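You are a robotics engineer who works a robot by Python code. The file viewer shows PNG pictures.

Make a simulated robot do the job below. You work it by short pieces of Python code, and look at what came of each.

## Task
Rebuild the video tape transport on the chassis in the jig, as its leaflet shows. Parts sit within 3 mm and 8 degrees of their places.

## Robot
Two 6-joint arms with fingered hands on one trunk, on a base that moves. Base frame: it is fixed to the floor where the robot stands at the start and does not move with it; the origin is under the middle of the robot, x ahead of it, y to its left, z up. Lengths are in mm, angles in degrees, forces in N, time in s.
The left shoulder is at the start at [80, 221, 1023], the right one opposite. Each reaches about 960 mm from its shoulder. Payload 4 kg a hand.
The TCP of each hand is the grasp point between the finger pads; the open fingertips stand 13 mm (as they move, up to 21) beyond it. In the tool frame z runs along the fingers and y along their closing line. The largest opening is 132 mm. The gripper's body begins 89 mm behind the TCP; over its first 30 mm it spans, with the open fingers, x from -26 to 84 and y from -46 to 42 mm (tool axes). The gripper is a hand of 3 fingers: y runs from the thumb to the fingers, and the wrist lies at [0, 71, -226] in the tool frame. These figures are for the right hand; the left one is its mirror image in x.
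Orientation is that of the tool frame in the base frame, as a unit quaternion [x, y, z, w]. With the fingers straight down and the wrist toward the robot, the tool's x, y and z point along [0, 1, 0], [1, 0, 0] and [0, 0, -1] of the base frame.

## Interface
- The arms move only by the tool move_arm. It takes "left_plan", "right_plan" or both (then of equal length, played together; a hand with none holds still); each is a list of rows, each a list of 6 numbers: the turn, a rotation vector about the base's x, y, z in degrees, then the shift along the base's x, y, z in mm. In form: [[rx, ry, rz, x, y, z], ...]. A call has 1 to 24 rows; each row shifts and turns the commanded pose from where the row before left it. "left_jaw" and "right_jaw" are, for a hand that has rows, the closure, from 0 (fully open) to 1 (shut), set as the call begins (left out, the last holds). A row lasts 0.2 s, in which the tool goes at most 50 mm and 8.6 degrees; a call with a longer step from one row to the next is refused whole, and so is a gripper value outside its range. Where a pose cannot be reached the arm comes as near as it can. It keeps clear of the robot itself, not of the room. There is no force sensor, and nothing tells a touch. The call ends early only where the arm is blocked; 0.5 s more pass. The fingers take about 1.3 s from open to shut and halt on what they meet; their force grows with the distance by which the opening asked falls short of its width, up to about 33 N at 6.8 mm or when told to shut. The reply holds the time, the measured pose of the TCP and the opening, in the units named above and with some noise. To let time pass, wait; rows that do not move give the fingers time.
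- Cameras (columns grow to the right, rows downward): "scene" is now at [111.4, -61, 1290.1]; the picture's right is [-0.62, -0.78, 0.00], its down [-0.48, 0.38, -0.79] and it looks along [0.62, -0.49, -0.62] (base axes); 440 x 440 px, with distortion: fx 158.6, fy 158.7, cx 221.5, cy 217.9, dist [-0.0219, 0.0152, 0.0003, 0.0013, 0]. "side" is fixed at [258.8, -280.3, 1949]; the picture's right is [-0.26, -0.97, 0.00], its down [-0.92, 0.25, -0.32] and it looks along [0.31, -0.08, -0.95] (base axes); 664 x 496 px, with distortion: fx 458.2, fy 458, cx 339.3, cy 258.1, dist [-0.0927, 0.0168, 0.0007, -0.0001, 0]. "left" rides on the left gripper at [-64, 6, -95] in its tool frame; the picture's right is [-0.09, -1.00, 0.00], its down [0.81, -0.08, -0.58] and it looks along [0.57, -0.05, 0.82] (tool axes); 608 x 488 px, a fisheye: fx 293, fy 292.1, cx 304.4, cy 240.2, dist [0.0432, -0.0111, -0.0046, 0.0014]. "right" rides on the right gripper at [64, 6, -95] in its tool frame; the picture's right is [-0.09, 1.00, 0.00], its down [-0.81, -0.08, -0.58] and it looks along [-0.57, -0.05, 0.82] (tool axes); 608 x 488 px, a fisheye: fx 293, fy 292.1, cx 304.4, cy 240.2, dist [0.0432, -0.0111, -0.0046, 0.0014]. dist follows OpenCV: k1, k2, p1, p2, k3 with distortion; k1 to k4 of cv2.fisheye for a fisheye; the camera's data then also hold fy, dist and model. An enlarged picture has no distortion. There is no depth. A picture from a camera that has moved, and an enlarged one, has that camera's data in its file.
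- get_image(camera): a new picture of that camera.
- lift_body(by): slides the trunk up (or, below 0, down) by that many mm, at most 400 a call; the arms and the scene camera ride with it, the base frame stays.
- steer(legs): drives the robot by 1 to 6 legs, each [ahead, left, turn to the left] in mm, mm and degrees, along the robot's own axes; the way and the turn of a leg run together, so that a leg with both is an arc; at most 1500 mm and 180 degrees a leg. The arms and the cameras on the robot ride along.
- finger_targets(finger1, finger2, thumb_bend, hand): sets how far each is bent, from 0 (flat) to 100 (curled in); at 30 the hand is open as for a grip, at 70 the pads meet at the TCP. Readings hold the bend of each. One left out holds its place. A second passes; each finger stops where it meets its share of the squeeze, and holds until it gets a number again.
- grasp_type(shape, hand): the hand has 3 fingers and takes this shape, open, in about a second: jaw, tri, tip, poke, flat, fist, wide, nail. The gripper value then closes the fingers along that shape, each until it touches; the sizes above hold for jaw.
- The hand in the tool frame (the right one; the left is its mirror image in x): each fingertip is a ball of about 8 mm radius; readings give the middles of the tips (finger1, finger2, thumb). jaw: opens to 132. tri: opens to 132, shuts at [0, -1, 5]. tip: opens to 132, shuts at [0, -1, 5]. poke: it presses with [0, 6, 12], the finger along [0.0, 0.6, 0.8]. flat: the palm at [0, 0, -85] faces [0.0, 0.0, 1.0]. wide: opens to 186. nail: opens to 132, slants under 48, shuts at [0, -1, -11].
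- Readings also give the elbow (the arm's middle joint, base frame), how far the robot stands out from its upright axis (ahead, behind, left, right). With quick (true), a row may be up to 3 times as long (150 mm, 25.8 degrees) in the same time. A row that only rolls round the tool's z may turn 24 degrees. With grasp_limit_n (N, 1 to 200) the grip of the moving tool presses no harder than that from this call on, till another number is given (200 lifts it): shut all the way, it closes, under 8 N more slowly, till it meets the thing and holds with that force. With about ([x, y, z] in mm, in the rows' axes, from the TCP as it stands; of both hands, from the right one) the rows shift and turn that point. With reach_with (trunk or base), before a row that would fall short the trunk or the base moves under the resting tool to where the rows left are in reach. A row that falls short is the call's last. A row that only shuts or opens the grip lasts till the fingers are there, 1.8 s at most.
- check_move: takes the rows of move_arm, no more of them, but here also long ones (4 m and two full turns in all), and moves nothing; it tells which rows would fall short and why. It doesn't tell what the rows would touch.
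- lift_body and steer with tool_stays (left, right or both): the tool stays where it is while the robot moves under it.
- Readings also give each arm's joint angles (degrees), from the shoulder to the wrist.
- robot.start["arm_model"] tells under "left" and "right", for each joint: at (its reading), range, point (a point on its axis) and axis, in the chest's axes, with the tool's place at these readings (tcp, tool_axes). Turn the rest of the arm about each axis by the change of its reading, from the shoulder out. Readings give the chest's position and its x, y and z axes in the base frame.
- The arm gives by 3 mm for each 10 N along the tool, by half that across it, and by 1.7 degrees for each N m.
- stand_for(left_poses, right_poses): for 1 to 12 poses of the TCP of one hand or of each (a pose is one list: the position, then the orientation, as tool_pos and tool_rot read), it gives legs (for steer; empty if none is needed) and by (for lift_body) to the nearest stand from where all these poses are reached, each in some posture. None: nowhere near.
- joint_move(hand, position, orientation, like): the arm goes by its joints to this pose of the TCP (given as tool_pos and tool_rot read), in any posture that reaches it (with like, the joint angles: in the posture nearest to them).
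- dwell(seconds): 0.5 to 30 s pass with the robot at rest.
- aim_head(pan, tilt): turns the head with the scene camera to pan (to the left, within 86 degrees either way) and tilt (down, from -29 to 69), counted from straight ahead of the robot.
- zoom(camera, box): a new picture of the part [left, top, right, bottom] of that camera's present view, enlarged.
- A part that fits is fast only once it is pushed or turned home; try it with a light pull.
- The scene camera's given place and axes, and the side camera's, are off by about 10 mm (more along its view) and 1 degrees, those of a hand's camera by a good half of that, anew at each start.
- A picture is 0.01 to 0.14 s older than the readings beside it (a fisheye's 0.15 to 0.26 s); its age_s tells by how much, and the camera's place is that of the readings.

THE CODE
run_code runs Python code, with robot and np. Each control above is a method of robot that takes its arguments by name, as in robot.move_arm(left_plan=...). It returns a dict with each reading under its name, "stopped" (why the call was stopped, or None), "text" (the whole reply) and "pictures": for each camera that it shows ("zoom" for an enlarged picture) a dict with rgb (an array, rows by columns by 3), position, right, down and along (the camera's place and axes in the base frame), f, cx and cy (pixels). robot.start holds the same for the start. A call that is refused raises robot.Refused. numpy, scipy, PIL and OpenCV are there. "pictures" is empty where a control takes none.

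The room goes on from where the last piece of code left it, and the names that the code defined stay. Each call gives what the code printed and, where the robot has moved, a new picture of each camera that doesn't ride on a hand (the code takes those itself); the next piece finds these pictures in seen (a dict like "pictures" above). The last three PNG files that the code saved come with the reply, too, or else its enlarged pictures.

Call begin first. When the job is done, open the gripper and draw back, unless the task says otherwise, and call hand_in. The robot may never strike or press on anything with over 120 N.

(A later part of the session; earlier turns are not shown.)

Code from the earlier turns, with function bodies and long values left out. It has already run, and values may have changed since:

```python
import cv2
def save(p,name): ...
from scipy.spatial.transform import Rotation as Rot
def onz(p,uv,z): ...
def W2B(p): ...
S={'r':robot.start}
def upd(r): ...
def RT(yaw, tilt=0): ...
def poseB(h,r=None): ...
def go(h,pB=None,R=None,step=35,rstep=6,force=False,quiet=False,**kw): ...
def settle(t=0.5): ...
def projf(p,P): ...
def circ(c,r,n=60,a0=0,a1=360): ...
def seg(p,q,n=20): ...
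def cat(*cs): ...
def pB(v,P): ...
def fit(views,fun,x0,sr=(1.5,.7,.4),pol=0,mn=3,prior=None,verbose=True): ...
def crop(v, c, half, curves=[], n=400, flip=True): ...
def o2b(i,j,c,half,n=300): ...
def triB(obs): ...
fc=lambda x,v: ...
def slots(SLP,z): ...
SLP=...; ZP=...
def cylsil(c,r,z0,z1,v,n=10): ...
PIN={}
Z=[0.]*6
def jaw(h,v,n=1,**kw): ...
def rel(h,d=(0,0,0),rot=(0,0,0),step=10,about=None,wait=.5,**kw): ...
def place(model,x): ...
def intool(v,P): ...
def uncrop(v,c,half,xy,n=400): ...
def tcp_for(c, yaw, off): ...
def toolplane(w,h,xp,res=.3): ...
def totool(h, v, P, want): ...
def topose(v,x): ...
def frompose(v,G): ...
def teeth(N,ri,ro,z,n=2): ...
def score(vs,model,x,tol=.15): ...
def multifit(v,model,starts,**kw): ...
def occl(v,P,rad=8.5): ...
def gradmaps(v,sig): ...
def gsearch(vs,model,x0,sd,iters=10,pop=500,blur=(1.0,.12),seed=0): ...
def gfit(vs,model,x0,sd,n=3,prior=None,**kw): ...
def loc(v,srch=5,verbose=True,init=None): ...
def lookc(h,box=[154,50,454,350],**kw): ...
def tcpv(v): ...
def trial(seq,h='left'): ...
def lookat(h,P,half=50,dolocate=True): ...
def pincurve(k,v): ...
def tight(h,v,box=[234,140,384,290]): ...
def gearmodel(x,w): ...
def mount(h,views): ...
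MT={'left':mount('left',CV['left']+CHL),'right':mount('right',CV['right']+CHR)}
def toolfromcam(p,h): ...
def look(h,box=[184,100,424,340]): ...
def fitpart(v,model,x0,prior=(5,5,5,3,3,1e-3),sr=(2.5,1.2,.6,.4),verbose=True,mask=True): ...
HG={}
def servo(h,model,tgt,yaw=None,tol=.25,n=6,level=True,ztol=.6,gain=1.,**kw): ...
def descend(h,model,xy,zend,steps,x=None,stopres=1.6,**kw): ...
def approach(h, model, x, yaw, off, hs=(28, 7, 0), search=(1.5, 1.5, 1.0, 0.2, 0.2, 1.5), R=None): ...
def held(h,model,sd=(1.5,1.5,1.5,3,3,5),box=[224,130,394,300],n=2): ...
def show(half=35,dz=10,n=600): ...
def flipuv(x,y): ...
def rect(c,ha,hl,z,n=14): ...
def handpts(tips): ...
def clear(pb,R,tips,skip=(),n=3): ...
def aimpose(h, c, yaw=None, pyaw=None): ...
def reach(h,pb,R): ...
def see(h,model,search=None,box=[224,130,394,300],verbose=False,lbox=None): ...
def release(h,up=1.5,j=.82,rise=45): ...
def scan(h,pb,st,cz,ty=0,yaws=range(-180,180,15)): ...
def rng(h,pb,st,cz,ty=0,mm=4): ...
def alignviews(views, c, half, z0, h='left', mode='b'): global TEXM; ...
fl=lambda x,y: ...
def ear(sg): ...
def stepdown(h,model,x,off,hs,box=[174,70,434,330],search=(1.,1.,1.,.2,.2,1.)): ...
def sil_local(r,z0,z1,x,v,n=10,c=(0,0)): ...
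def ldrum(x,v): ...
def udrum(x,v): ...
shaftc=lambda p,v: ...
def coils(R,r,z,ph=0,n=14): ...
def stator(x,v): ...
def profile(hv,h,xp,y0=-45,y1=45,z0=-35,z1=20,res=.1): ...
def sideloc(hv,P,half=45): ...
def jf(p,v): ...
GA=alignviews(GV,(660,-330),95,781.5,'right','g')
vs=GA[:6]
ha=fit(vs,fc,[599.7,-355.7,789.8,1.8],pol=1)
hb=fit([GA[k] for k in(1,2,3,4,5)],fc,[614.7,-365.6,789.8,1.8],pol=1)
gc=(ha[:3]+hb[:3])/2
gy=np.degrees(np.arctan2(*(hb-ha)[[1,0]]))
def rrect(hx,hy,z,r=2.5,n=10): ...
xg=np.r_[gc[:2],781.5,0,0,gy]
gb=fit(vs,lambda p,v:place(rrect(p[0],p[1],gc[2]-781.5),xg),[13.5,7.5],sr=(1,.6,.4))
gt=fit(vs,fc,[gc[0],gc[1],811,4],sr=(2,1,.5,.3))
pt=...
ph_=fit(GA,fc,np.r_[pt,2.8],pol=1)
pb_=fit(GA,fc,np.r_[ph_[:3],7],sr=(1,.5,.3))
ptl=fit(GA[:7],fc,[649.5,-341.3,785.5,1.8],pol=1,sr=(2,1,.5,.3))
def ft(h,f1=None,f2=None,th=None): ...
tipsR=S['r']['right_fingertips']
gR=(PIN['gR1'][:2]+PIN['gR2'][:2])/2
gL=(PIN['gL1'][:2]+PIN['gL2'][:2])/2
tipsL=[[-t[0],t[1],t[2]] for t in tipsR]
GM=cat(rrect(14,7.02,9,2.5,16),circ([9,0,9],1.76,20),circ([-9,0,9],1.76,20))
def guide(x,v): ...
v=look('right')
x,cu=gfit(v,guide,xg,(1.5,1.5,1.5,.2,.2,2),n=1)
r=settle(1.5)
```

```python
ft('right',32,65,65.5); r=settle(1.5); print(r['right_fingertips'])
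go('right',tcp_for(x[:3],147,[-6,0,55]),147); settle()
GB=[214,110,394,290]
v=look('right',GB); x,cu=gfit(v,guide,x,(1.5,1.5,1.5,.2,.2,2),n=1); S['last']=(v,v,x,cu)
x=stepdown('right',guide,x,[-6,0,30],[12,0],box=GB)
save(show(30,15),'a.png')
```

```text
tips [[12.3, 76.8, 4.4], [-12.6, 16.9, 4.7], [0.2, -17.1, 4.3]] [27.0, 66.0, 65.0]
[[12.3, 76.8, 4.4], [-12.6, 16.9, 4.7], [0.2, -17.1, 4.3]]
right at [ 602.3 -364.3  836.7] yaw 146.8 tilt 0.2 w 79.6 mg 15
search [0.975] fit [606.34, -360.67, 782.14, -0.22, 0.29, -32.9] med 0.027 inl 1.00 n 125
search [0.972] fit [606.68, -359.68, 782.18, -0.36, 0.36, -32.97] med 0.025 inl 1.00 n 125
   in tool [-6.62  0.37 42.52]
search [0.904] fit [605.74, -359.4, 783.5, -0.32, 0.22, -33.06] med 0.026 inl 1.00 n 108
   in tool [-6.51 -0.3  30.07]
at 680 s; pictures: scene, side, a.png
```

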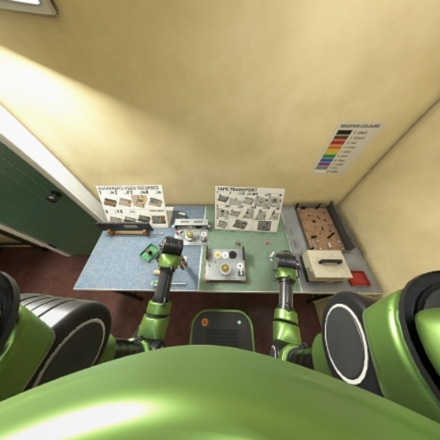

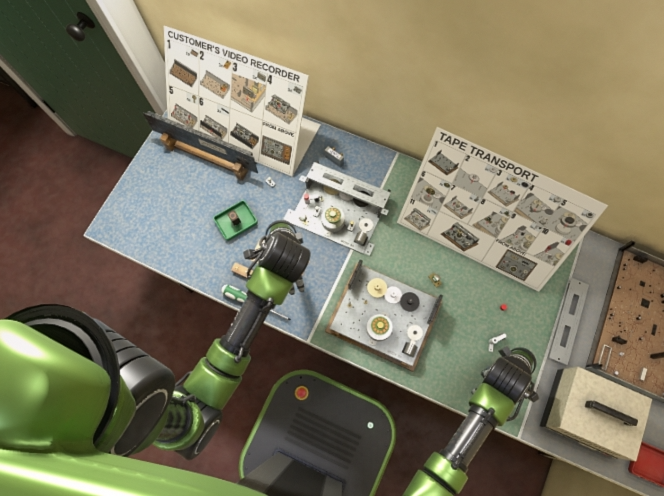

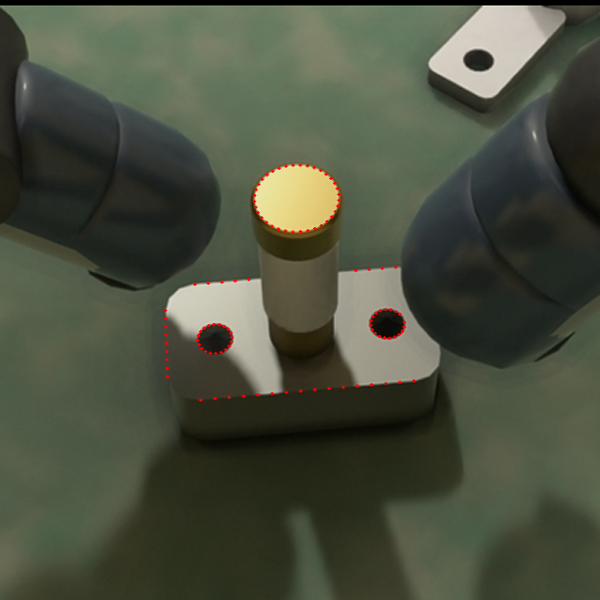

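```python
ims=[]
for bnd in (68,70,73):
    ft('right',None,bnd,bnd); r=settle(1.); print(r['right_fingertips'],r['right_bend']); x=held('right',guide,sd=(1.5,1.5,1,3,3,10),box=GB); ims.append(show(30,15,400))
save(np.hstack(ims),'a.png')
```

```text
tips [[12.3, 76.8, 4.4], [-12.1, 11.7, 4.5], [0.2, -11.5, 4.2]] [27.0, 67.0, 68.0]
[[12.3, 76.8, 4.4], [-12.1, 11.7, 4.5], [0.2, -11.5, 4.2]] [27.0, 68.0, 68.0]
search [0.922, 0.922] fit [605.74, -359.46, 783.7, -0.27, 0.03, -33.13] med 0.022 inl 1.00 n 88
   in tool [-6.43 -0.42 29.87] w 75.1 [[12.3, 76.8, 4.4], [-12.1, 11.7, 4.5], [0.2, -11.5, 4.2]]
   tips [[12.3, 76.8, 4.4], [-12.2, 9.0, 5.7], [0.4, -8.5, 4.1]] [27.0, 69.0, 70.0]
[[12.3, 76.8, 4.4], [-11.2, 8.1, 6.7], [-0.2, -10.3, 4.1]] [27.0, 69.0, 69.0]
search [0.936, 0.936] fit [605.81, -360.83, 784.46, -1.92, -0.71, -33.5] med 0.019 inl 1.00 n 85
   in tool [-5.31 -1.25 29.12] w 72.8 [[12.3, 76.8, 4.4], [-11.2, 8.1, 6.7], [-0.2, -10.3, 4.1]]
   tips [[12.3, 76.8, 4.4], [-12.2, 9.2, 5.8], [-0.4, -4.2, 1.5]] [27.0, 69.0, 73.0]
[[12.3, 76.8, 4.4], [-12.4, 5.4, 4.8], [-0.4, -3.8, 2.0]] [27.0, 71.0, 73.0]
search [0.338, 0.338] fit [606.87, -358.09, 783.58, -8.42, 1.26, -53.42] med 0.027 inl 0.96 n 25
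   in tool [-8.19 -0.64 29.99] w 67.1 [[12.3, 76.8, 4.4], [-12.4, 5.4, 4.8], [-0.4, -3.8, 2.0]]
at 687 s; pictures: scene, side, a.png
```

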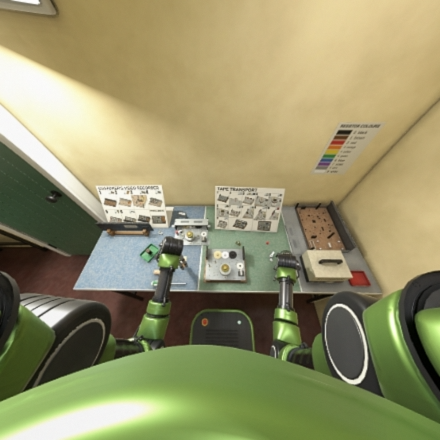

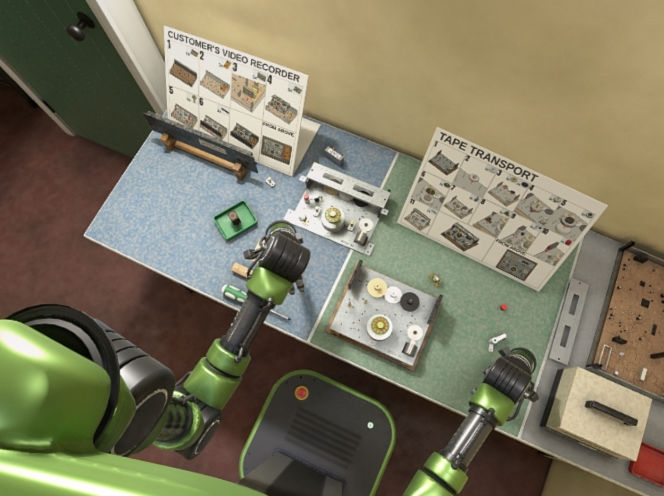

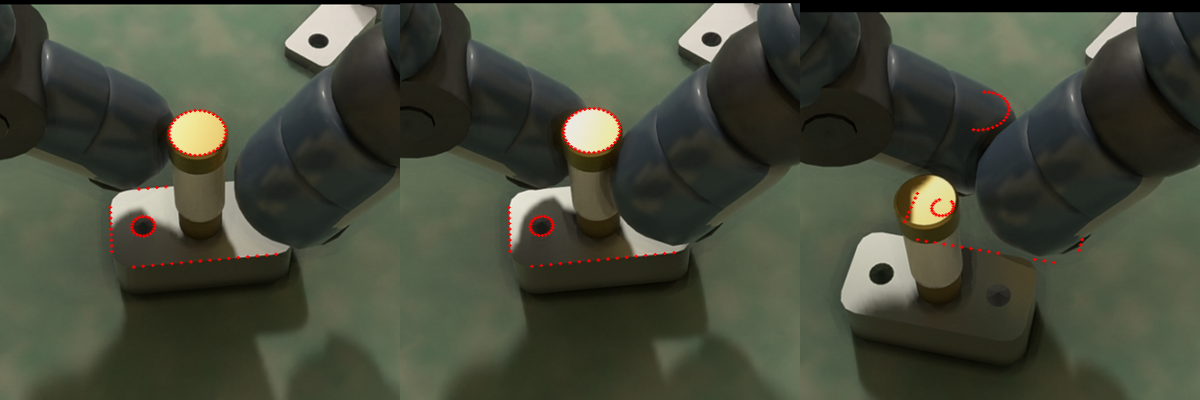

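```python
v=look('right',[194,70,414,290]); c0=W2B(onz(v,uncrop(S['last'][0],S['last'][2][:3]+[0,0,15],30,(127,200),400),814.5)) if False else None
c0=W2B(onz(S['last'][0],uncrop(S['last'][0],S['last'][2][:3]+[0,0,15],30,(127,200),400),783.5+31.6)); print(c0)
x,cu=gfit(v,guide,[c0[0],c0[1],783.4,0,0,-50],(1.5,1.5,1,.3,.3,10),n=2); print(intool(v,x[:3]))
rel('right',[0,0,22],step=4); ft('right',None,65,65.5); settle(1.)
v=look('right',[194,70,414,290]); x,cu=gfit(v,guide,x,(1.5,1.5,1,.3,.3,5),n=2); print(intool(v,x[:3])); S['last']=(v,v,x,cu)
save(show(30,15),'a.png')
```

```text
[ 593.11 -361.02  815.1 ]
search [0.92, 0.92] fit [592.95, -360.98, 783.53, -0.34, 0.17, -50.56] med 0.033 inl 0.98 n 113
[ 1.81  9.47 30.02]
   tips [[12.3, 76.8, 4.4], [-11.7, 12.6, 4.9], [0.6, -17.2, 4.8]] [27.0, 68.0, 65.0]
search [0.953, 0.953] fit [594.03, -363.31, 782.75, -0.43, 0.26, -50.54] med 0.022 inl 0.97 n 122
[ 0.78  8.59 52.73]
at 691 s; pictures: scene, side, a.png
```

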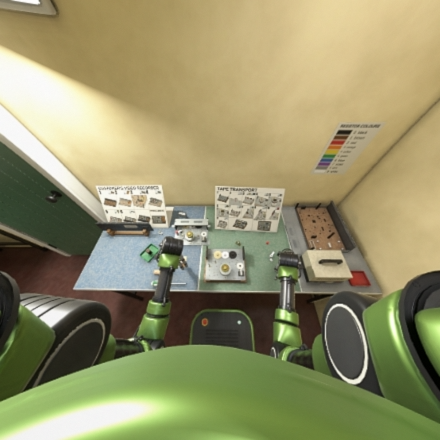

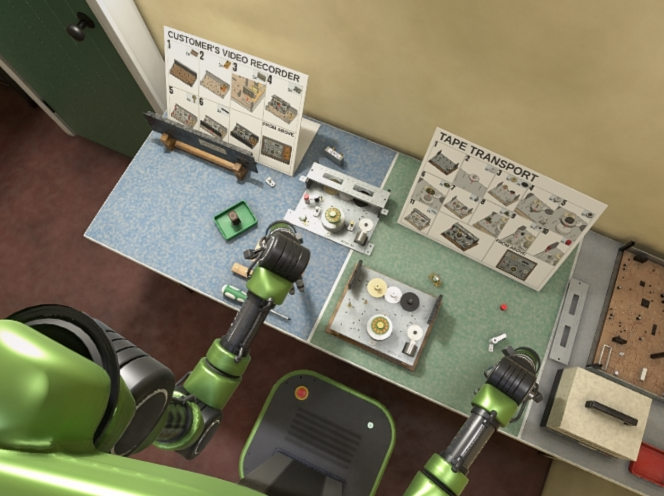

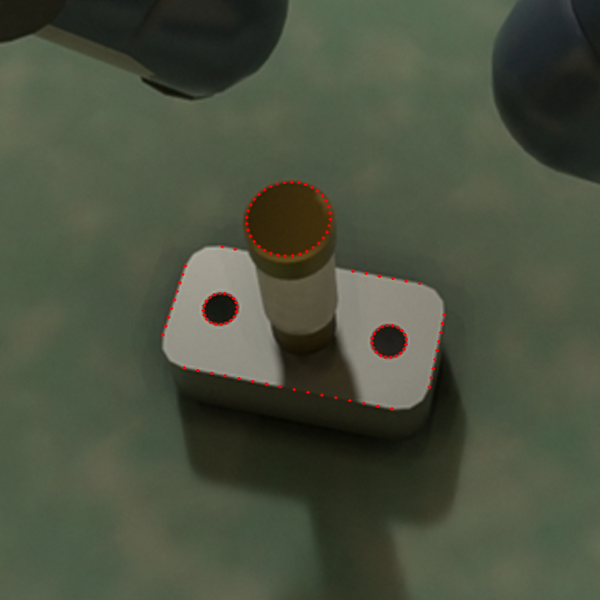

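```python
ft('right',None,64,65.5); r=settle(1.5); print(r['right_fingertips'])
go('right',tcp_for(x[:3],129.5,[-6,0,53]),129.5); settle()
v=look('right',GB); x,cu=gfit(v,guide,x,(1.5,1.5,1.5,.2,.2,2),n=1); S['last']=(v,v,x,cu)
x=stepdown('right',guide,x,[-6,-.3,30],[12,0],box=GB)
ims=[]
for bnd in (68,69.6):
    ft('right',None,bnd,bnd); r=settle(1.); print(r['right_fingertips'],r['right_bend']); x=held('right',guide,sd=(1.,1.,1,2,2,4),box=GB,n=1); ims.append(show(30,15,400))
rel('right',[0,0,4],step=2); settle(1); x=held('right',guide,sd=(1.5,1.5,2,4,4,5),box=GB); ims.append(show(30,15,400))
save(np.hstack(ims),'a.png')
```

```text
tips [[12.3, 76.8, 4.4], [-11.4, 18.1, 5.1], [0.6, -17.2, 4.8]] [27.0, 64.0, 65.0]
[[12.3, 76.8, 4.4], [-11.4, 18.1, 5.1], [0.6, -17.2, 4.8]]
right at [ 590.9 -367.5  834.9] yaw 129.5 tilt 0.5 w 79.8 mg 24
search [0.926] fit [593.64, -361.72, 781.88, -0.16, 0.26, -50.29] med 0.031 inl 1.00 n 120
search [0.966] fit [593.61, -361.83, 781.71, -0.18, 0.47, -50.45] med 0.024 inl 1.00 n 122
   in tool [-6.03 -1.26 41.71]
search [0.912] fit [592.96, -363.09, 781.94, -0.26, 0.43, -50.44] med 0.027 inl 1.00 n 109
   in tool [-6.63  0.19 29.81]
   tips [[12.3, 76.8, 4.4], [-11.6, 13.1, 6.1], [0.1, -13.1, 4.2]] [27.0, 67.0, 68.0]
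[[12.3, 76.8, 4.4], [-11.3, 12.1, 5.0], [0.1, -13.1, 4.2]] [27.0, 68.0, 68.0]
search [0.931] fit [592.97, -363.21, 782.07, -0.32, 0.26, -50.54] med 0.020 inl 1.00 n 88
   in tool [-6.57  0.11 29.68] w 75.5 [[12.3, 76.8, 4.4], [-11.3, 12.1, 5.0], [0.1, -13.1, 4.2]]
   tips [[12.3, 76.8, 4.4], [-12.1, 10.4, 4.9], [0.0, -11.3, 3.9]] [27.0, 69.0, 69.0]
[[12.3, 76.8, 4.4], [-12.1, 10.4, 4.9], [0.0, -11.3, 3.9]] [27.0, 69.0, 69.0]
search [0.922] fit [593.04, -363.72, 782.06, -0.29, 0.28, -50.26] med 0.025 inl 1.00 n 87
   in tool [-6.3  -0.33 29.7 ] w 73.6 [[12.3, 76.8, 4.4], [-12.1, 10.4, 4.9], [0.0, -11.3, 3.9]]
search [0.936, 0.935] fit [592.89, -363.45, 782.38, 0.02, -0.33, -49.13] med 0.023 inl 1.00 n 92
   in tool [-5.47  0.29 33.23] w 73.6 [[12.3, 76.8, 4.4], [-12.1, 10.4, 4.9], [0.0, -11.3, 3.9]]
at 704 s; pictures: scene, side, a.png
```

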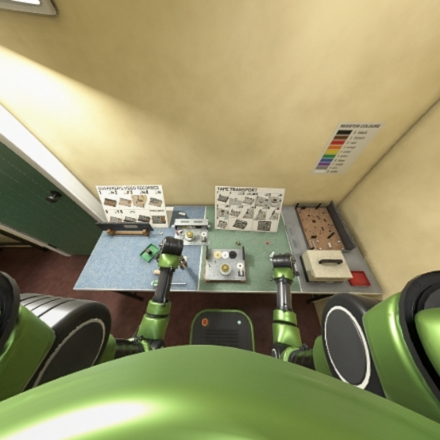

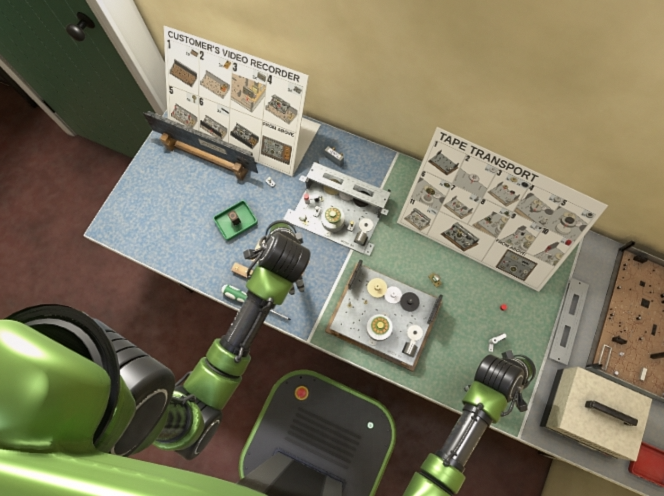

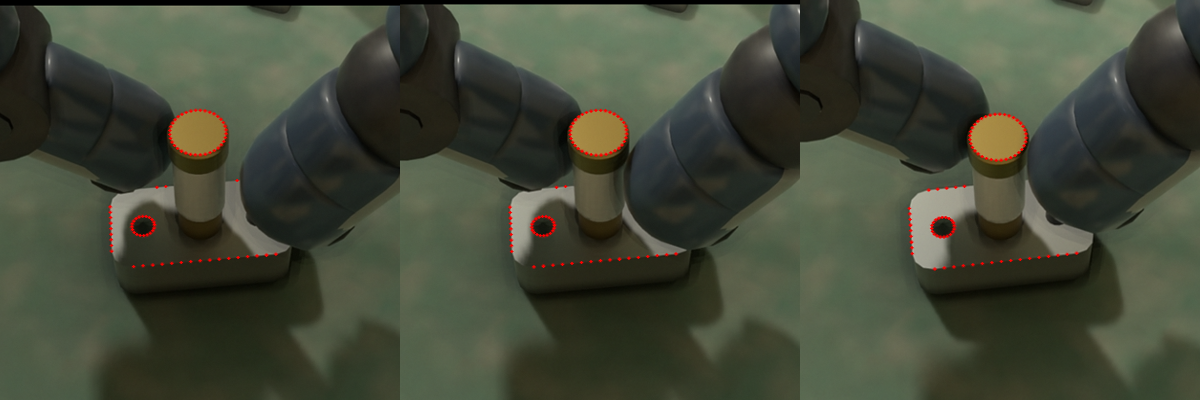

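```python
rel('right',[0,0,-3.8],step=2); x=held('right',guide,sd=(1.5,1.5,3,2,2,4),box=GB,n=2)
ims=[]
ft('right',None,70.6,70.6); r=settle(1.); print(r['right_fingertips'],r['right_bend']); x=held('right',guide,sd=(1.,1.,1,3,3,6),box=GB,n=2); ims.append(show(30,15,400))
rel('right',[0,0,4],step=2); settle(1); x=held('right',guide,sd=(1.5,1.5,2,4,4,5),box=GB); ims.append(show(30,15,400))
settle(3); x=held('right',guide,sd=(1.5,1.5,2,4,4,5),box=GB); ims.append(show(30,15,400))
save(np.hstack(ims),'a.png')
```

```text
search [0.827, 0.827] fit [592.87, -363.0, 782.24, -0.27, 0.0, -49.33] med 0.023 inl 1.00 n 88
   in tool [-5.67  0.13 29.21] w 73.6 [[12.3, 76.8, 4.4], [-12.1, 10.4, 4.9], [0.0, -11.3, 3.9]]
   tips [[12.3, 76.8, 4.4], [-11.7, 8.1, 4.7], [-0.4, -8.7, 4.1]] [27.0, 70.0, 70.0]
[[12.3, 76.8, 4.4], [-11.7, 7.1, 5.8], [-0.1, -7.7, 5.2]] [27.0, 70.0, 70.0]
search [0.903, 0.903] fit [591.4, -363.92, 782.83, -2.48, 1.34, -58.1] med 0.024 inl 1.00 n 84
   in tool [-4.03  0.35 28.73] w 71.4 [[12.3, 76.8, 4.4], [-11.7, 7.1, 5.8], [-0.1, -7.7, 5.2]]
search [0.876, 0.876] fit [587.13, -361.72, 781.19, -0.33, 0.35, -60.56] med 0.028 inl 1.00 n 115
   in tool [-1.07  4.96 33.42] w 71.9 [[12.3, 76.8, 4.4], [-11.7, 8.7, 4.6], [0.4, -9.2, 3.8]]
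search [0.925, 0.924] fit [587.13, -361.7, 781.12, -0.32, 0.36, -60.59] med 0.030 inl 1.00 n 110
   in tool [-1.09  4.97 33.48] w 71.9 [[12.3, 76.8, 4.4], [-11.7, 8.7, 4.6], [0.4, -9.2, 3.8]]
at 713 s; pictures: scene, side, a.png
```

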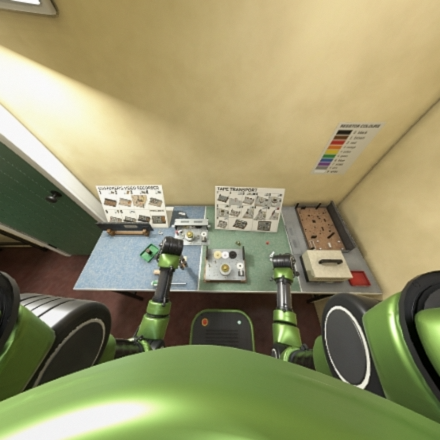

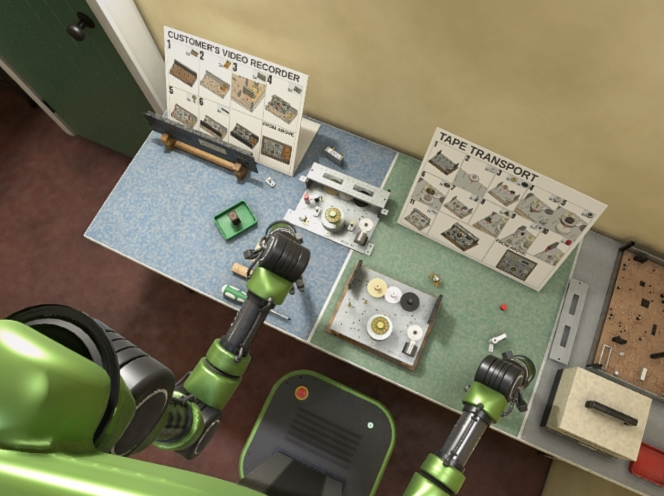

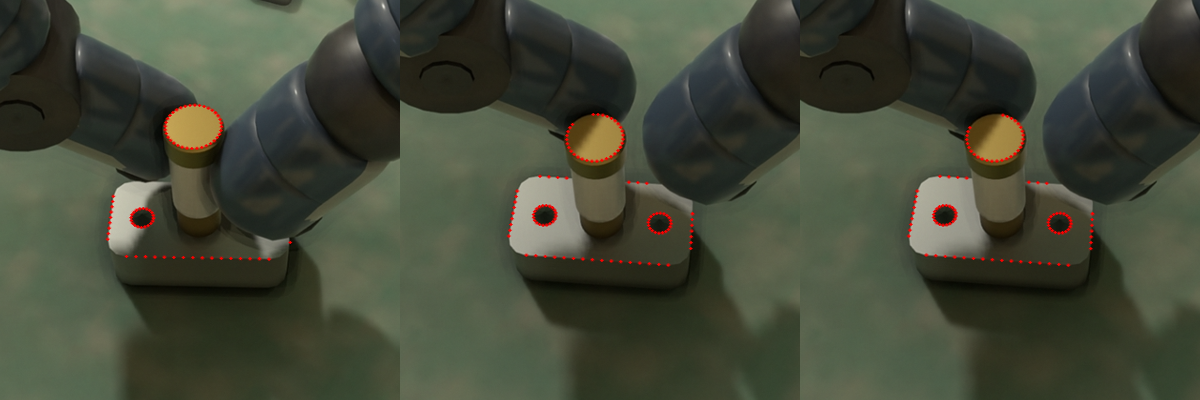

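```python
XG=x.copy()
rel('right',[0,0,25],step=5); go('right',[600,-300,900],130); go('left',[600,520,900],-110)
upd(robot.grasp_type(shape='jaw',hand='right'))
TI={'left':[],'right':[]}
for jv in (0.05,.35,.6,.82):
    upd(robot.move_arm(left_plan=[Z],right_plan=[Z],left_jaw=jv,right_jaw=jv,grasp_limit_n=14)); settle(1.5)
    for h in TI: TI[h].append([look(h,[64,130,284,350]),look(h,[324,130,544,350])] if jv<.5 else [look(h,[164,110,444,390])]*2)
def tipplane(v,h,i,half=22,res=.11):
    p,R=v['tool']; t=np.array(v['tips'][i]); sg=1 if h=='right' else -1; x0=[12,-12,0][i]*sg; y0=round(t[1]/5)*5
    # plane through the tip facing the camera, mirrored for the left hand
    u=np.array([0,1.,0]); w_=np.array([sg*.82,0,.57]); g=np.arange(-half,half,res); U,Wg=np.meshgrid(g,g)
    P=np.array([x0,Y0[i],4.])+U[...,None]*u+Wg[...,None]*w_
    uv=projf(v,p+R.apply(P.reshape(-1,3))).reshape(U.shape+(2,)).astype(np.float32); return cv2.remap(v['rgb'],uv[...,0],uv[...,1],cv2.INTER_CUBIC)
rowsI=[];PAIRS=[]
for k in range(4):
    Y0=(np.array(TI['left'][k][0]['tips'])[:,1]+np.array(TI['right'][k][0]['tips'])[:,1])/2; row=[]
    for i in (0,2):
        a=tipplane(TI['left'][k][0 if i==0 else 1],'left',i); b_=tipplane(TI['right'][k][1 if i==0 else 0],'right',i); PAIRS.append((k,i,Y0.copy(),a,b_)); row+=[cv2.resize(a,(300,300)),cv2.resize(b_,(300,300))]
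    rowsI.append(np.hstack(row))
im=np.vstack(rowsI); im[::50]=(255,0,0); im[:,::50]=(255,0,0); save(im,'a.png')
```

```text
right at [ 600.3 -301.4  902.7] yaw 129.9 tilt 0.4 w 71.9 mg 31
left at [604.7 518.2 898.5] yaw -109.7 tilt 0.2 w 131.9 mg 23
at 733 s; pictures: scene, side, a.png
```

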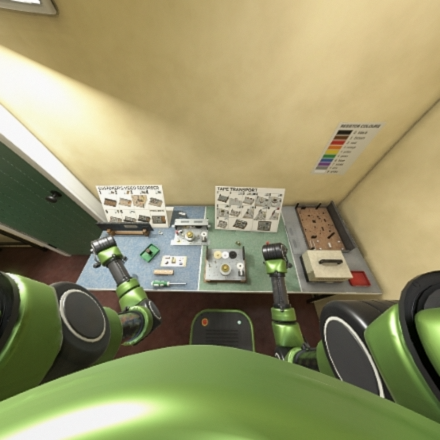

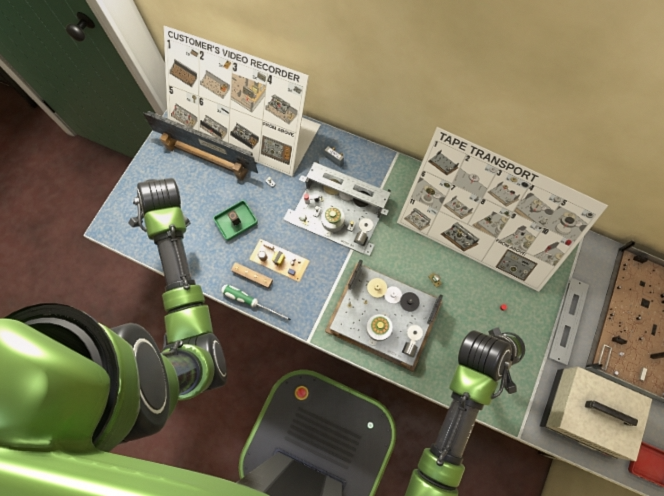

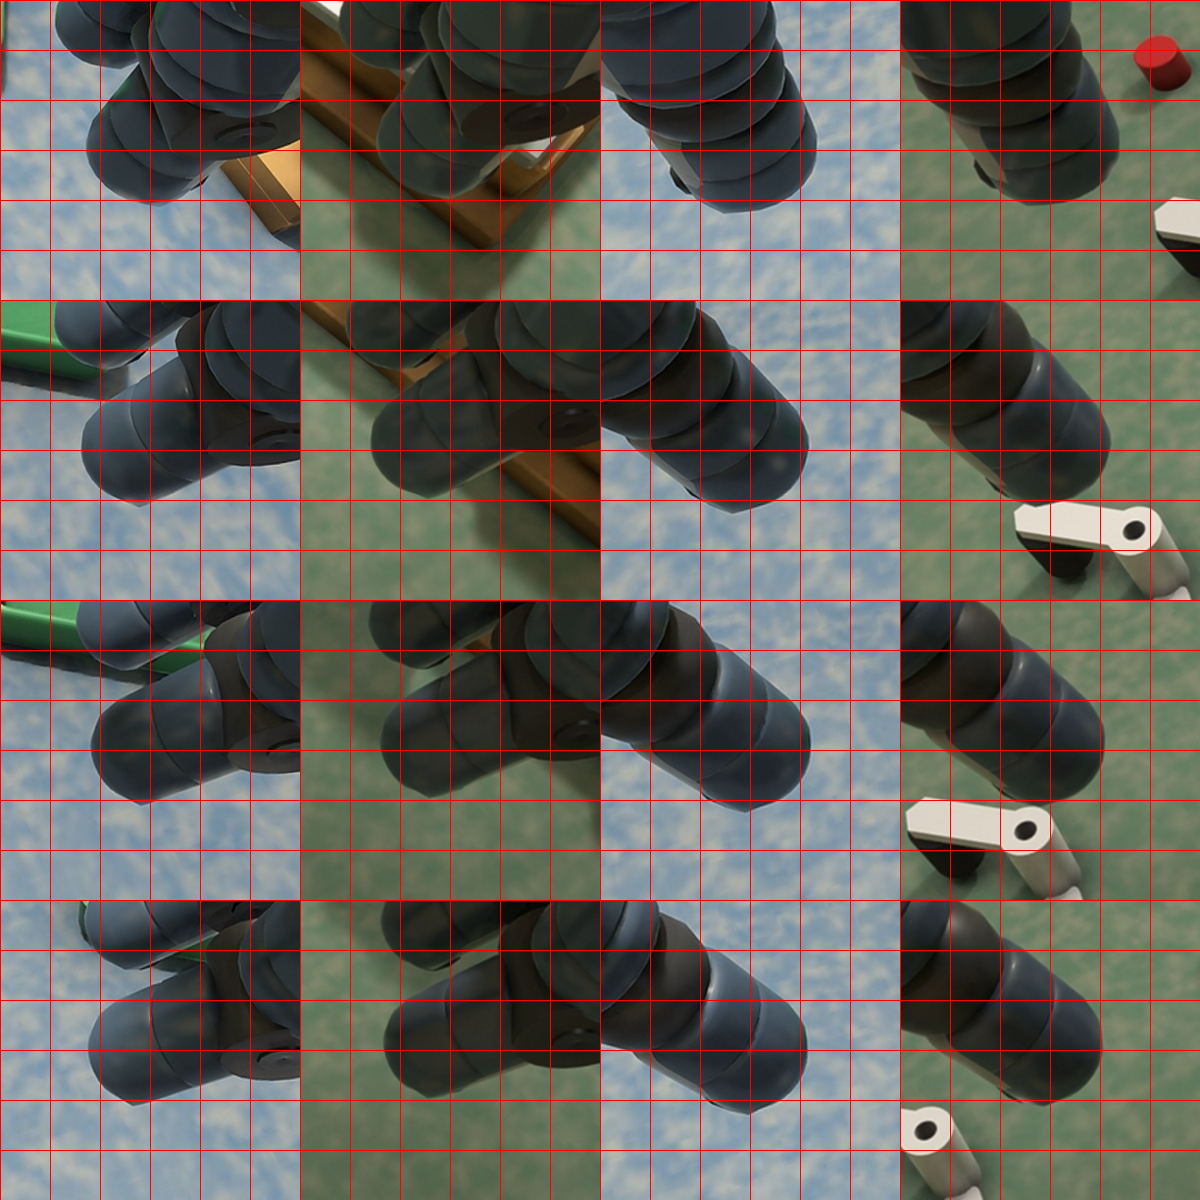

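```python
MT['right']=(MT['right'][0]+np.array([1.8,.6,-.4]),MT['right'][1])
jaw('right',.75,grasp_limit_n=6); ft('right',30,64.5,65.5); r=settle(3); print(r['right_fingertips'])
x=XG; yw=x[5]+180
go('right',tcp_for(x[:3],yw,[-6,0,55]),yw); settle()
v=look('right',GB); x,cu=gfit(v,guide,x,(2,2,1.5,.2,.2,2),n=2); S['last']=(v,v,x,cu)
x=stepdown('right',guide,x,[-6,0,30],[12,0],box=GB)
if np.hypot(*(HG['right'][0][:2]-[-6,0]))>.45: x=stepdown('right',guide,x,[-6,0,30],[0],box=GB)
ims=[]
for bnd in (68.5,70.6):
    ft('right',None,bnd,bnd); r=settle(1.); x=held('right',guide,sd=(1.,1.,1,2,2,6),box=GB,n=1); ims.append(show(30,15,400))
rel('right',[0,0,4],step=2); settle(1); x=held('right',guide,sd=(1.5,1.5,2,4,4,5),box=GB); ims.append(show(30,15,400))
save(np.hstack(ims),'a.png')
```

```text
tips [[12.5, 45.1, 8.6], [-12.0, 18.0, 5.3], [0.6, -17.2, 5.7]] [47.0, 64.0, 66.0]
[[12.0, 70.0, 5.5], [-12.0, 18.0, 5.3], [0.6, -17.2, 5.7]]
right at [ 582.2 -364.6  836.3] yaw 119.6 tilt 0.5 w 77.0 mg 34
search [0.917, 0.917] fit [586.26, -361.99, 781.4, -0.26, 0.36, -60.52] med 0.028 inl 1.00 n 116
search [0.954] fit [587.19, -360.99, 782.17, -0.18, 0.34, -60.55] med 0.029 inl 1.00 n 123
   in tool [-5.79  0.45 40.13]
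search [0.903] fit [585.29, -362.4, 781.81, -0.24, 0.42, -60.5] med 0.029 inl 1.00 n 110
   in tool [-5.96  0.07 30.58]
   tips [[12.1, 73.9, 6.4], [-11.8, 13.0, 5.8], [-0.8, -13.5, 4.3]] [30.0, 67.0, 68.0]
search [0.835] fit [585.21, -362.4, 781.95, -0.31, 0.3, -60.52] med 0.022 inl 0.99 n 93
   in tool [-5.91  0.01 30.45] w 72.6 [[12.1, 73.9, 6.4], [-12.2, 12.4, 4.8], [-0.8, -13.5, 4.3]]
   tips [[12.1, 73.9, 6.4], [-12.0, 8.0, 4.6], [-0.3, -10.0, 2.7]] [30.0, 70.0, 69.0]
search [0.816] fit [585.65, -365.86, 783.69, -5.77, -0.1, -64.53] med 0.032 inl 1.00 n 86
   in tool [-4.54 -3.12 28.63] w 69.6 [[12.1, 73.9, 6.4], [-12.0, 8.0, 4.6], [-0.3, -10.0, 2.7]]
search [0.862, 0.862] fit [585.86, -365.23, 786.84, -5.8, -0.13, -64.7] med 0.027 inl 1.00 n 83
   in tool [-4.5  -3.16 28.52] w 69.6 [[12.1, 73.9, 6.4], [-12.0, 8.0, 4.6], [-0.3, -10.0, 2.7]]
at 749 s; pictures: scene, side, a.png
```

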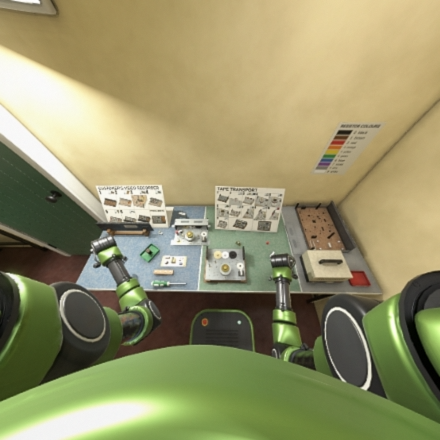

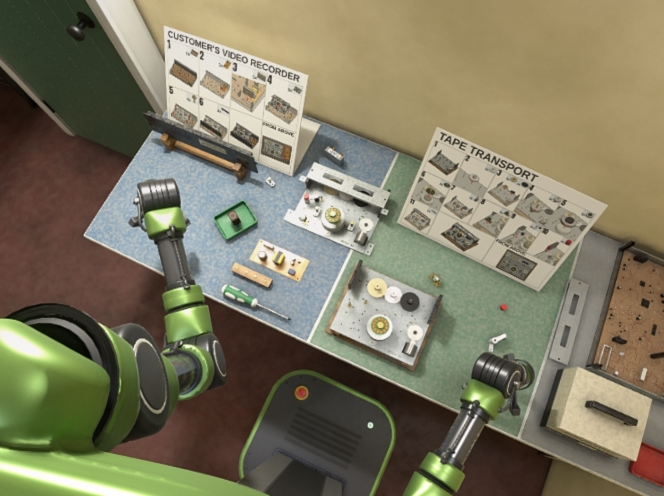

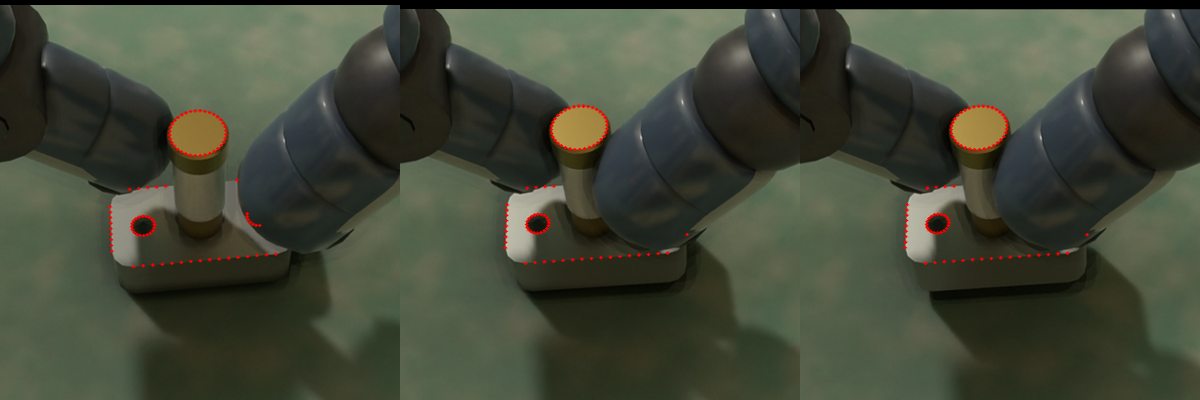

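```python
upd(robot.move_arm(right_plan=[[0,0,0,0,0,6],[0,0,0,0,0,-4],[0,0,0,10,0,0],[0,0,0,-10,0,0],[0,0,0,0,10,0],[0,0,0,0,-10,0]])); settle(4); x=held('right',guide,sd=(1,1,1,3,3,3),box=GB,n=1)
e=PIN['gR1'][:2]-PIN['gR2'][:2]; gRyaw=np.degrees(np.arctan2(e[1],e[0])); print(gRyaw)
pb,R=aimpose('right',np.r_[gR,ZP],pyaw=gRyaw); tp_=S['r']['right_fingertips']
print(pb,W2B(R.apply([0,1,0])),clear(pb,R,tp_,('gR1','gR2')),clear(pb,R,[tp_[0],[-12,15,5],[0,-15,4]],('gR1','gR2')),reach('right',pb,R),reach('right',pb+[0,0,70],R))
save(show(30,15,400),'a.png')
```

```text
search [0.84] fit [587.23, -364.88, 790.66, -5.9, -0.14, -64.57] med 0.027 inl 1.00 n 80
   in tool [-4.5  -3.16 28.53] w 69.6 [[12.1, 73.9, 6.4], [-12.0, 8.0, 4.6], [-0.3, -10.0, 2.7]]
-0.3437609726367644
[ 584.23 -115.25  841.47] [-0.99 -0.07  0.09] [(6.5, 'ldrum'), (8.4, 'worm'), (14.1, 'motor')] [(6.4, 'worm'), (7.7, 'ldrum'), (14.2, 'plate')] (19, array([ -26.,  -14.,    0.,  106.,  -13.,  -59., -153.])) (16, array([ -26.,  -14.,    0.,  117.,  -12.,  -70., -156.]))
at 754 s; pictures: scene, side, a.png
```

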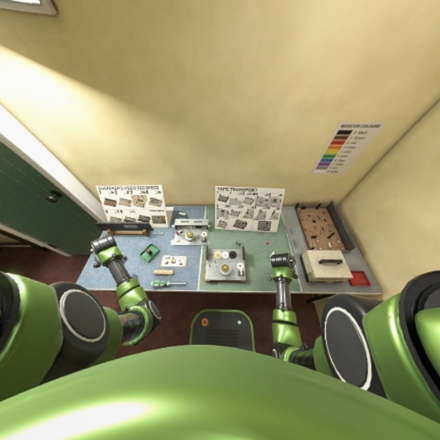

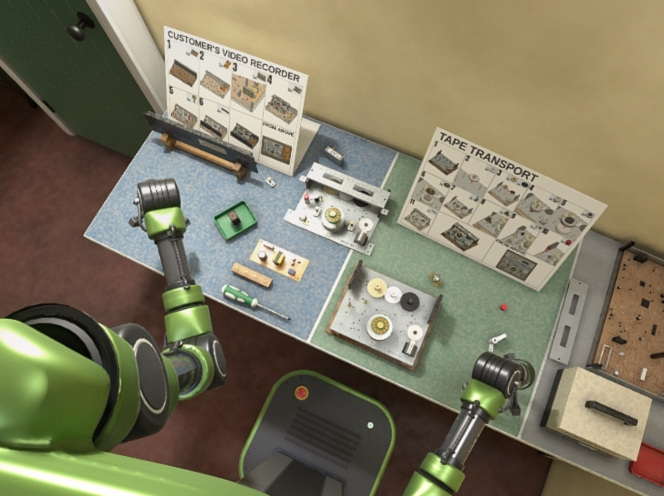

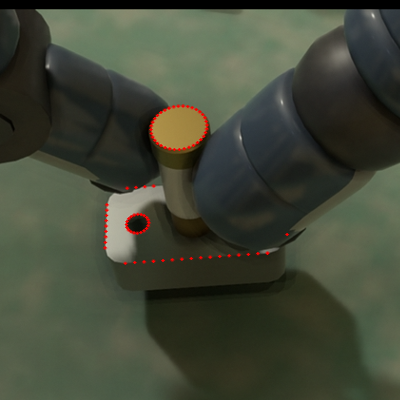

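```python
SC=1.0065
def scaled(model,s=SC):
    def m(x,v):
        a=model(x,v) if callable(model) else model; return a[0]*s,a[1]
    return m
guideS=scaled(guide)
go('right',poseB('right')[0]*[1,1,0]+[0,0,905],step=20)
go('right',[pb[0],pb[1]-8,905],R,step=20,rstep=5); go('right',pb+[0,0,32],R,step=10); settle()
S['inl']=0; GB2=[224,120,384,280]
x=see('right',guideS,search=(1,1,1,2,2,2),verbose=True,box=GB2)
v=S['last'][0]
save(np.hstack([crop(S['last'][1],x[:3]+[0,0,2],32,[S['last'][3],pincurve('gR1',v),pincurve('gR2',v)],n=600),crop(v,x[:3],80,[slots(SLP,ZP)],n=600)]),'a.png')
```

```text
right at [ 580.5 -365.5  903.6] yaw 119.6 tilt 0.6 w 69.6 mg 30
right at [ 583.2 -123.9  905.5] yaw -176.1 tilt 5.9 w 69.6 mg 15
right at [ 584.8 -113.9  873.3] yaw -176.1 tilt 5.6 w 69.6 mg 15
loc [0.02, -0.0, -0.0, -0.0, -0.78, -1.14] slots 11 med 0.070
search [0.791, 0.79] fit [586.1, -108.96, 843.14, -0.05, -0.21, -0.21] med 0.024 inl 0.99 n 81
part [586.1, -108.96, 843.14, -0.05, -0.21, -0.21] slip [-0.46, -0.22, 0.7] 0.3 deg inl 0.80 slots 11 w 69.6
at 762 s; pictures: scene, side, a.png
```

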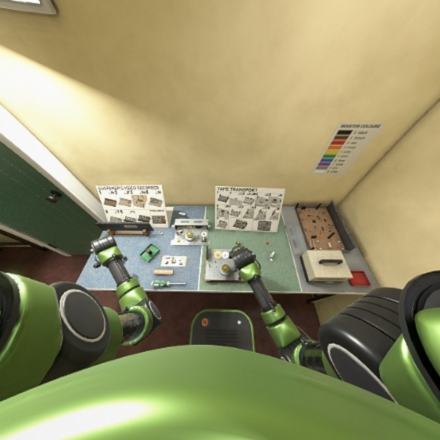

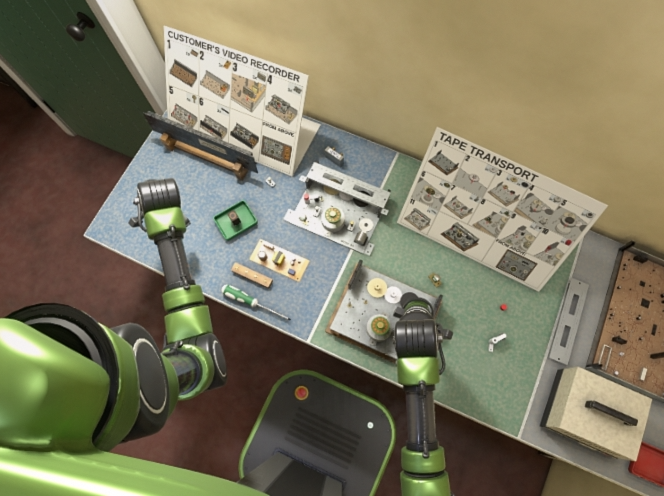

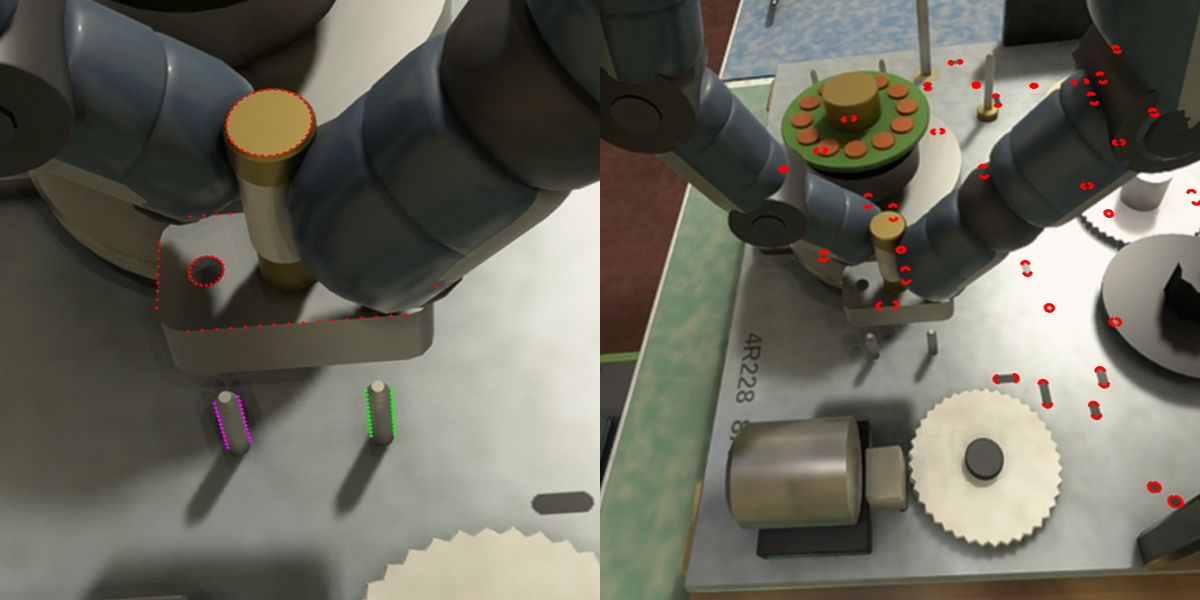

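```python
def rrfull(hx,hy,z,r,n=16):
    cs=[rrect(hx,hy,z,r,n)]
    for k,(sx,sy) in enumerate([(1,1),(-1,1),(-1,-1),(1,-1)]): cs.append(circ([sx*(hx-r),sy*(hy-r),z],r,4,90*k+11,90*k+101))
    return cat(*cs)
rc=fit(GA[:6],lambda p,v:place(rrfull(14,7.02,gc[2]-781.5,p[0]),xg),[2.5],sr=(.6,.4))[0]
def localcam(x,v):
    R=Rot.from_rotvec(np.radians([x[3],x[4],0]))*Rot.from_euler('z',x[5],degrees=True); return R.inv().apply(W2B(v['position'])-x[:3])
def prism_extra(hx,hy,r,z0,z1,x,v,n=16):
    o=localcam(x,v); P,T=rrfull(hx,hy,z0,r,n); N=np.cross(T,[0,0,1.]); d=o-P; k=(N*d).sum(1)/np.linalg.norm(d,axis=1)>.12
    cs=[(P[k],T[k])]; Q,_=cat(*[circ([sx*(hx-r),sy*(hy-r),z0],r,24) for sx in(1,-1) for sy in(1,-1)]); an=np.arctan2(*(Q-o)[:,[1,0]].T); an=(an-np.arctan2(-o[1],-o[0])+np.pi)%(2*np.pi)
    if np.hypot(o[0],o[1])>25 and z1-z0>4:
        for i in(an.argmin(),an.argmax()): cs.append(seg([*Q[i,:2],z0+1],[*Q[i,:2],z1-1],8))
    return cat(*cs)
GM=cat(rrfull(14,7.02,8.97,rc),circ([9,0,8.97],1.76,20),circ([-9,0,8.97],1.76,20))
def guide(x,v):
    m=cat(GM,prism_extra(14,7.02,rc,0,9,x,v)); o=localcam(x,v); k=np.ones(len(m[0]),bool); d=m[0]-o; d/=np.linalg.norm(d,axis=1,keepdims=True)
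    for zz in np.arange(11,32.1,2): k&=np.linalg.norm(np.cross(np.array([0,0,zz])-o,d),axis=1)>4.4
    return cat((m[0][k],m[1][k]),circ([0,0,31.63],3.8,36))
for w in GA[:6]: fitpart(w,guide,xg,prior=(2,2,2,2,2,2),sr=(.5,.3),mask=False)
guideS=scaled(guide)
x=see('right',guideS,search=(.5,.5,.5,1,1,1),box=GB2); a=show(25,8)
x=servo('right',guideS,np.r_[gR,ZP+13.3+7],yaw=gRyaw,n=1,box=GB2)
x=servo('right',guideS,np.r_[gR,ZP+13.3+2.2],yaw=gRyaw,gain=.5,tol=.3,ztol=.9,n=6,box=GB2)
v=S['last'][0]
save(np.hstack([a,crop(S['last'][1],x[:3]+[0,0,2],25,[S['last'][3],pincurve('gR1',v),pincurve('gR2',v)],n=600)]),'a.png')
```

```text
fit [3.35] med 0.028 inl 0.99 n 366
fit [607.14, -360.73, 781.4, 0.08, -0.01, -32.86] med 0.036 inl 0.96 n 159
fit [607.2, -360.74, 781.18, 0.01, -0.09, -33.12] med 0.025 inl 0.90 n 147
fit [607.04, -360.85, 781.55, -0.43, 0.18, -33.17] med 0.048 inl 0.85 n 157
fit [607.13, -360.73, 781.05, 0.01, 0.01, -33.04] med 0.038 inl 1.00 n 147
fit [607.13, -360.75, 781.39, -0.03, -0.02, -33.07] med 0.013 inl 1.00 n 142
fit [607.15, -360.86, 781.64, -0.23, 0.02, -33.1] med 0.041 inl 0.97 n 163
search [0.728, 0.727] fit [585.96, -108.76, 842.9, -0.03, 0.0, -0.06] med 0.027 inl 1.00 n 122
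part [585.96, -108.76, 842.9, -0.03, 0.0, -0.06] slip [-0.2, 0.11, 0.26] 0.3 deg inl 0.81 slots 11 w 69.6
part [585.96, -108.75, 842.88, -0.04, 0.0, -0.04] slip [-0.01, -0.0, 0.01] 0.0 deg inl 0.81 slots 11 w 69.6
part [584.06, -109.73, 832.18, -0.06, -0.04, -0.03] slip [0.02, -0.03, -0.04] 0.1 deg inl 0.86 slots 10 w 69.6
part [584.05, -109.71, 832.14, -0.08, -0.03, -0.02] slip [-0.02, 0.01, 0.04] 0.0 deg inl 0.84 slots 10 w 69.6
part [584.43, -109.7, 828.23, -0.12, -0.1, -0.05] slip [-0.04, 0.0, 0.08] 0.0 deg inl 0.85 slots 10 w 69.6
at 764 s; pictures: scene, side, a.png
```

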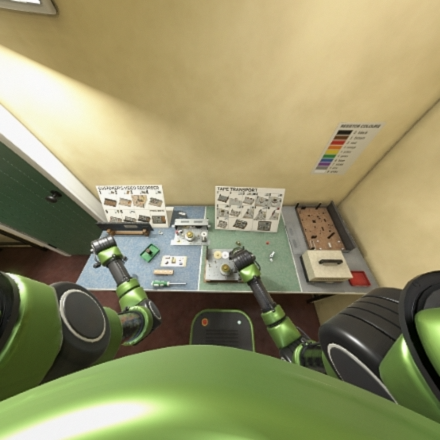

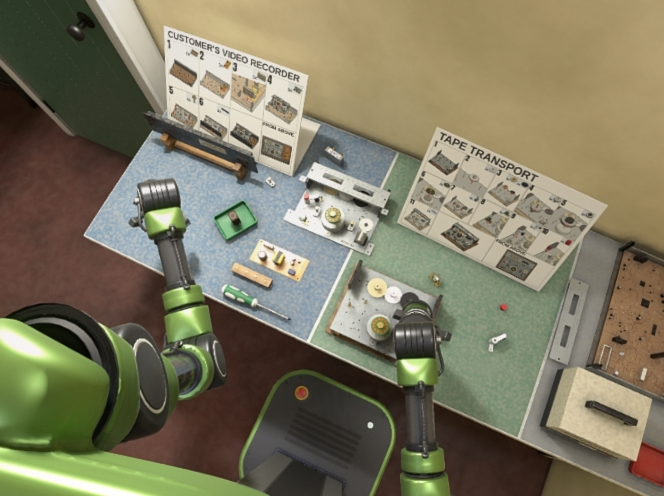

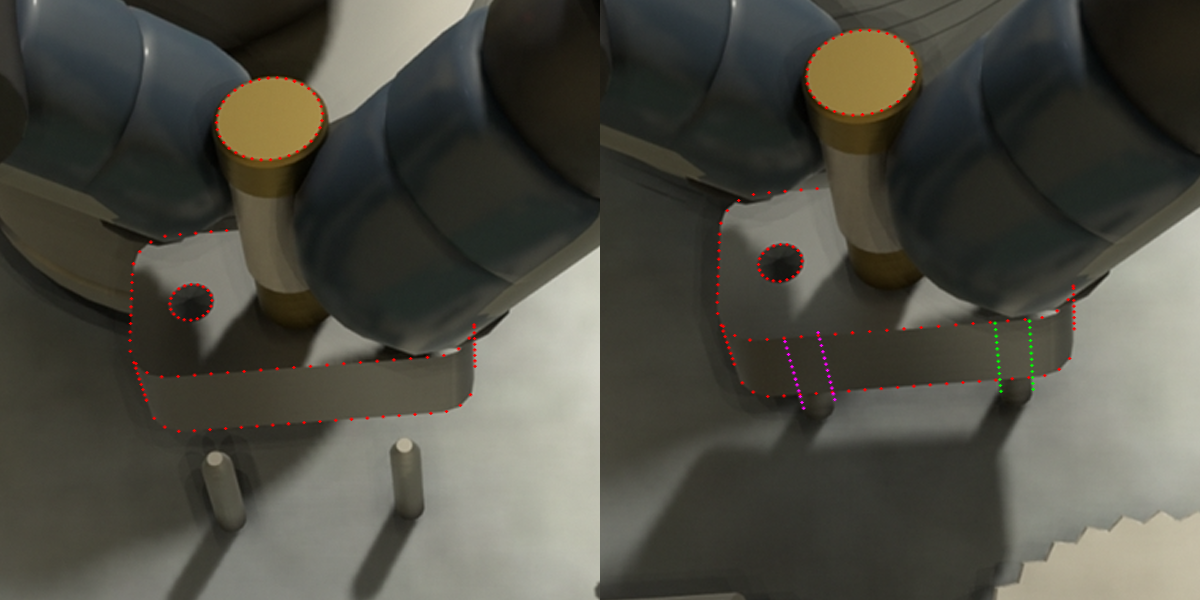

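```python
x=descend('right',guideS,gR,ZP-.3,[2,1.5,1.5,2.5,3,3,1.5,1],x,box=GB2,stopres=1.3)
save(show(25,8),'a.png')
```

```text
part [585.41, -108.99, 826.5, -0.04, -0.08, -0.03] slip [0.01, 0.0, -0.02] 0.0 deg inl 0.90 slots 10 w 69.6
   lag 0.27  off [0.9  0.63]
part [584.19, -109.82, 824.28, -0.1, -0.1, -0.06] slip [0.04, 0.01, -0.02] 0.1 deg inl 0.84 slots 9 w 69.6
   lag -0.45  off [-0.33 -0.2 ]
part [584.08, -109.86, 823.67, 0.09, -0.12, -0.05] slip [-0.02, -0.05, -0.1] 0.2 deg inl 0.89 slots 9 w 69.6
   lag 0.45  off [-0.44 -0.24]
part [584.17, -109.43, 821.33, -1.29, 0.35, -0.13] slip [0.4, 0.26, 0.25] 1.4 deg inl 0.93 slots 10 w 69.6
   lag 0.60  off [-0.34  0.19]
part [584.06, -109.81, 817.62, -0.21, -0.02, 0.01] slip [-0.38, -0.21, -0.13] 1.2 deg inl 0.92 slots 8 w 69.6
   lag -0.11  off [-0.46 -0.19]
part [584.53, -109.47, 814.64, -1.25, 0.52, -0.14] slip [0.42, 0.27, 0.07] 1.2 deg inl 0.87 slots 9 w 69.6
   lag -0.09  off [0.01 0.15]
search [0.723, 0.72] fit [584.93, -109.61, 813.59, -0.31, 0.52, 0.33] med 0.028 inl 1.00 n 107
part [584.93, -109.61, 813.59, -0.31, 0.52, 0.33] slip [-0.26, 0.26, -0.37] 1.0 deg inl 0.71 slots 8 w 69.3
   lag 0.37  off [0.41 0.02]
part [584.93, -109.52, 813.37, -0.3, 0.3, 0.89] slip [-0.22, -0.11, 0.05] 0.6 deg inl 0.75 slots 8 w 69.3
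   lag 0.71  off [0.41 0.1 ]
at 774 s; pictures: scene, side, a.png
```

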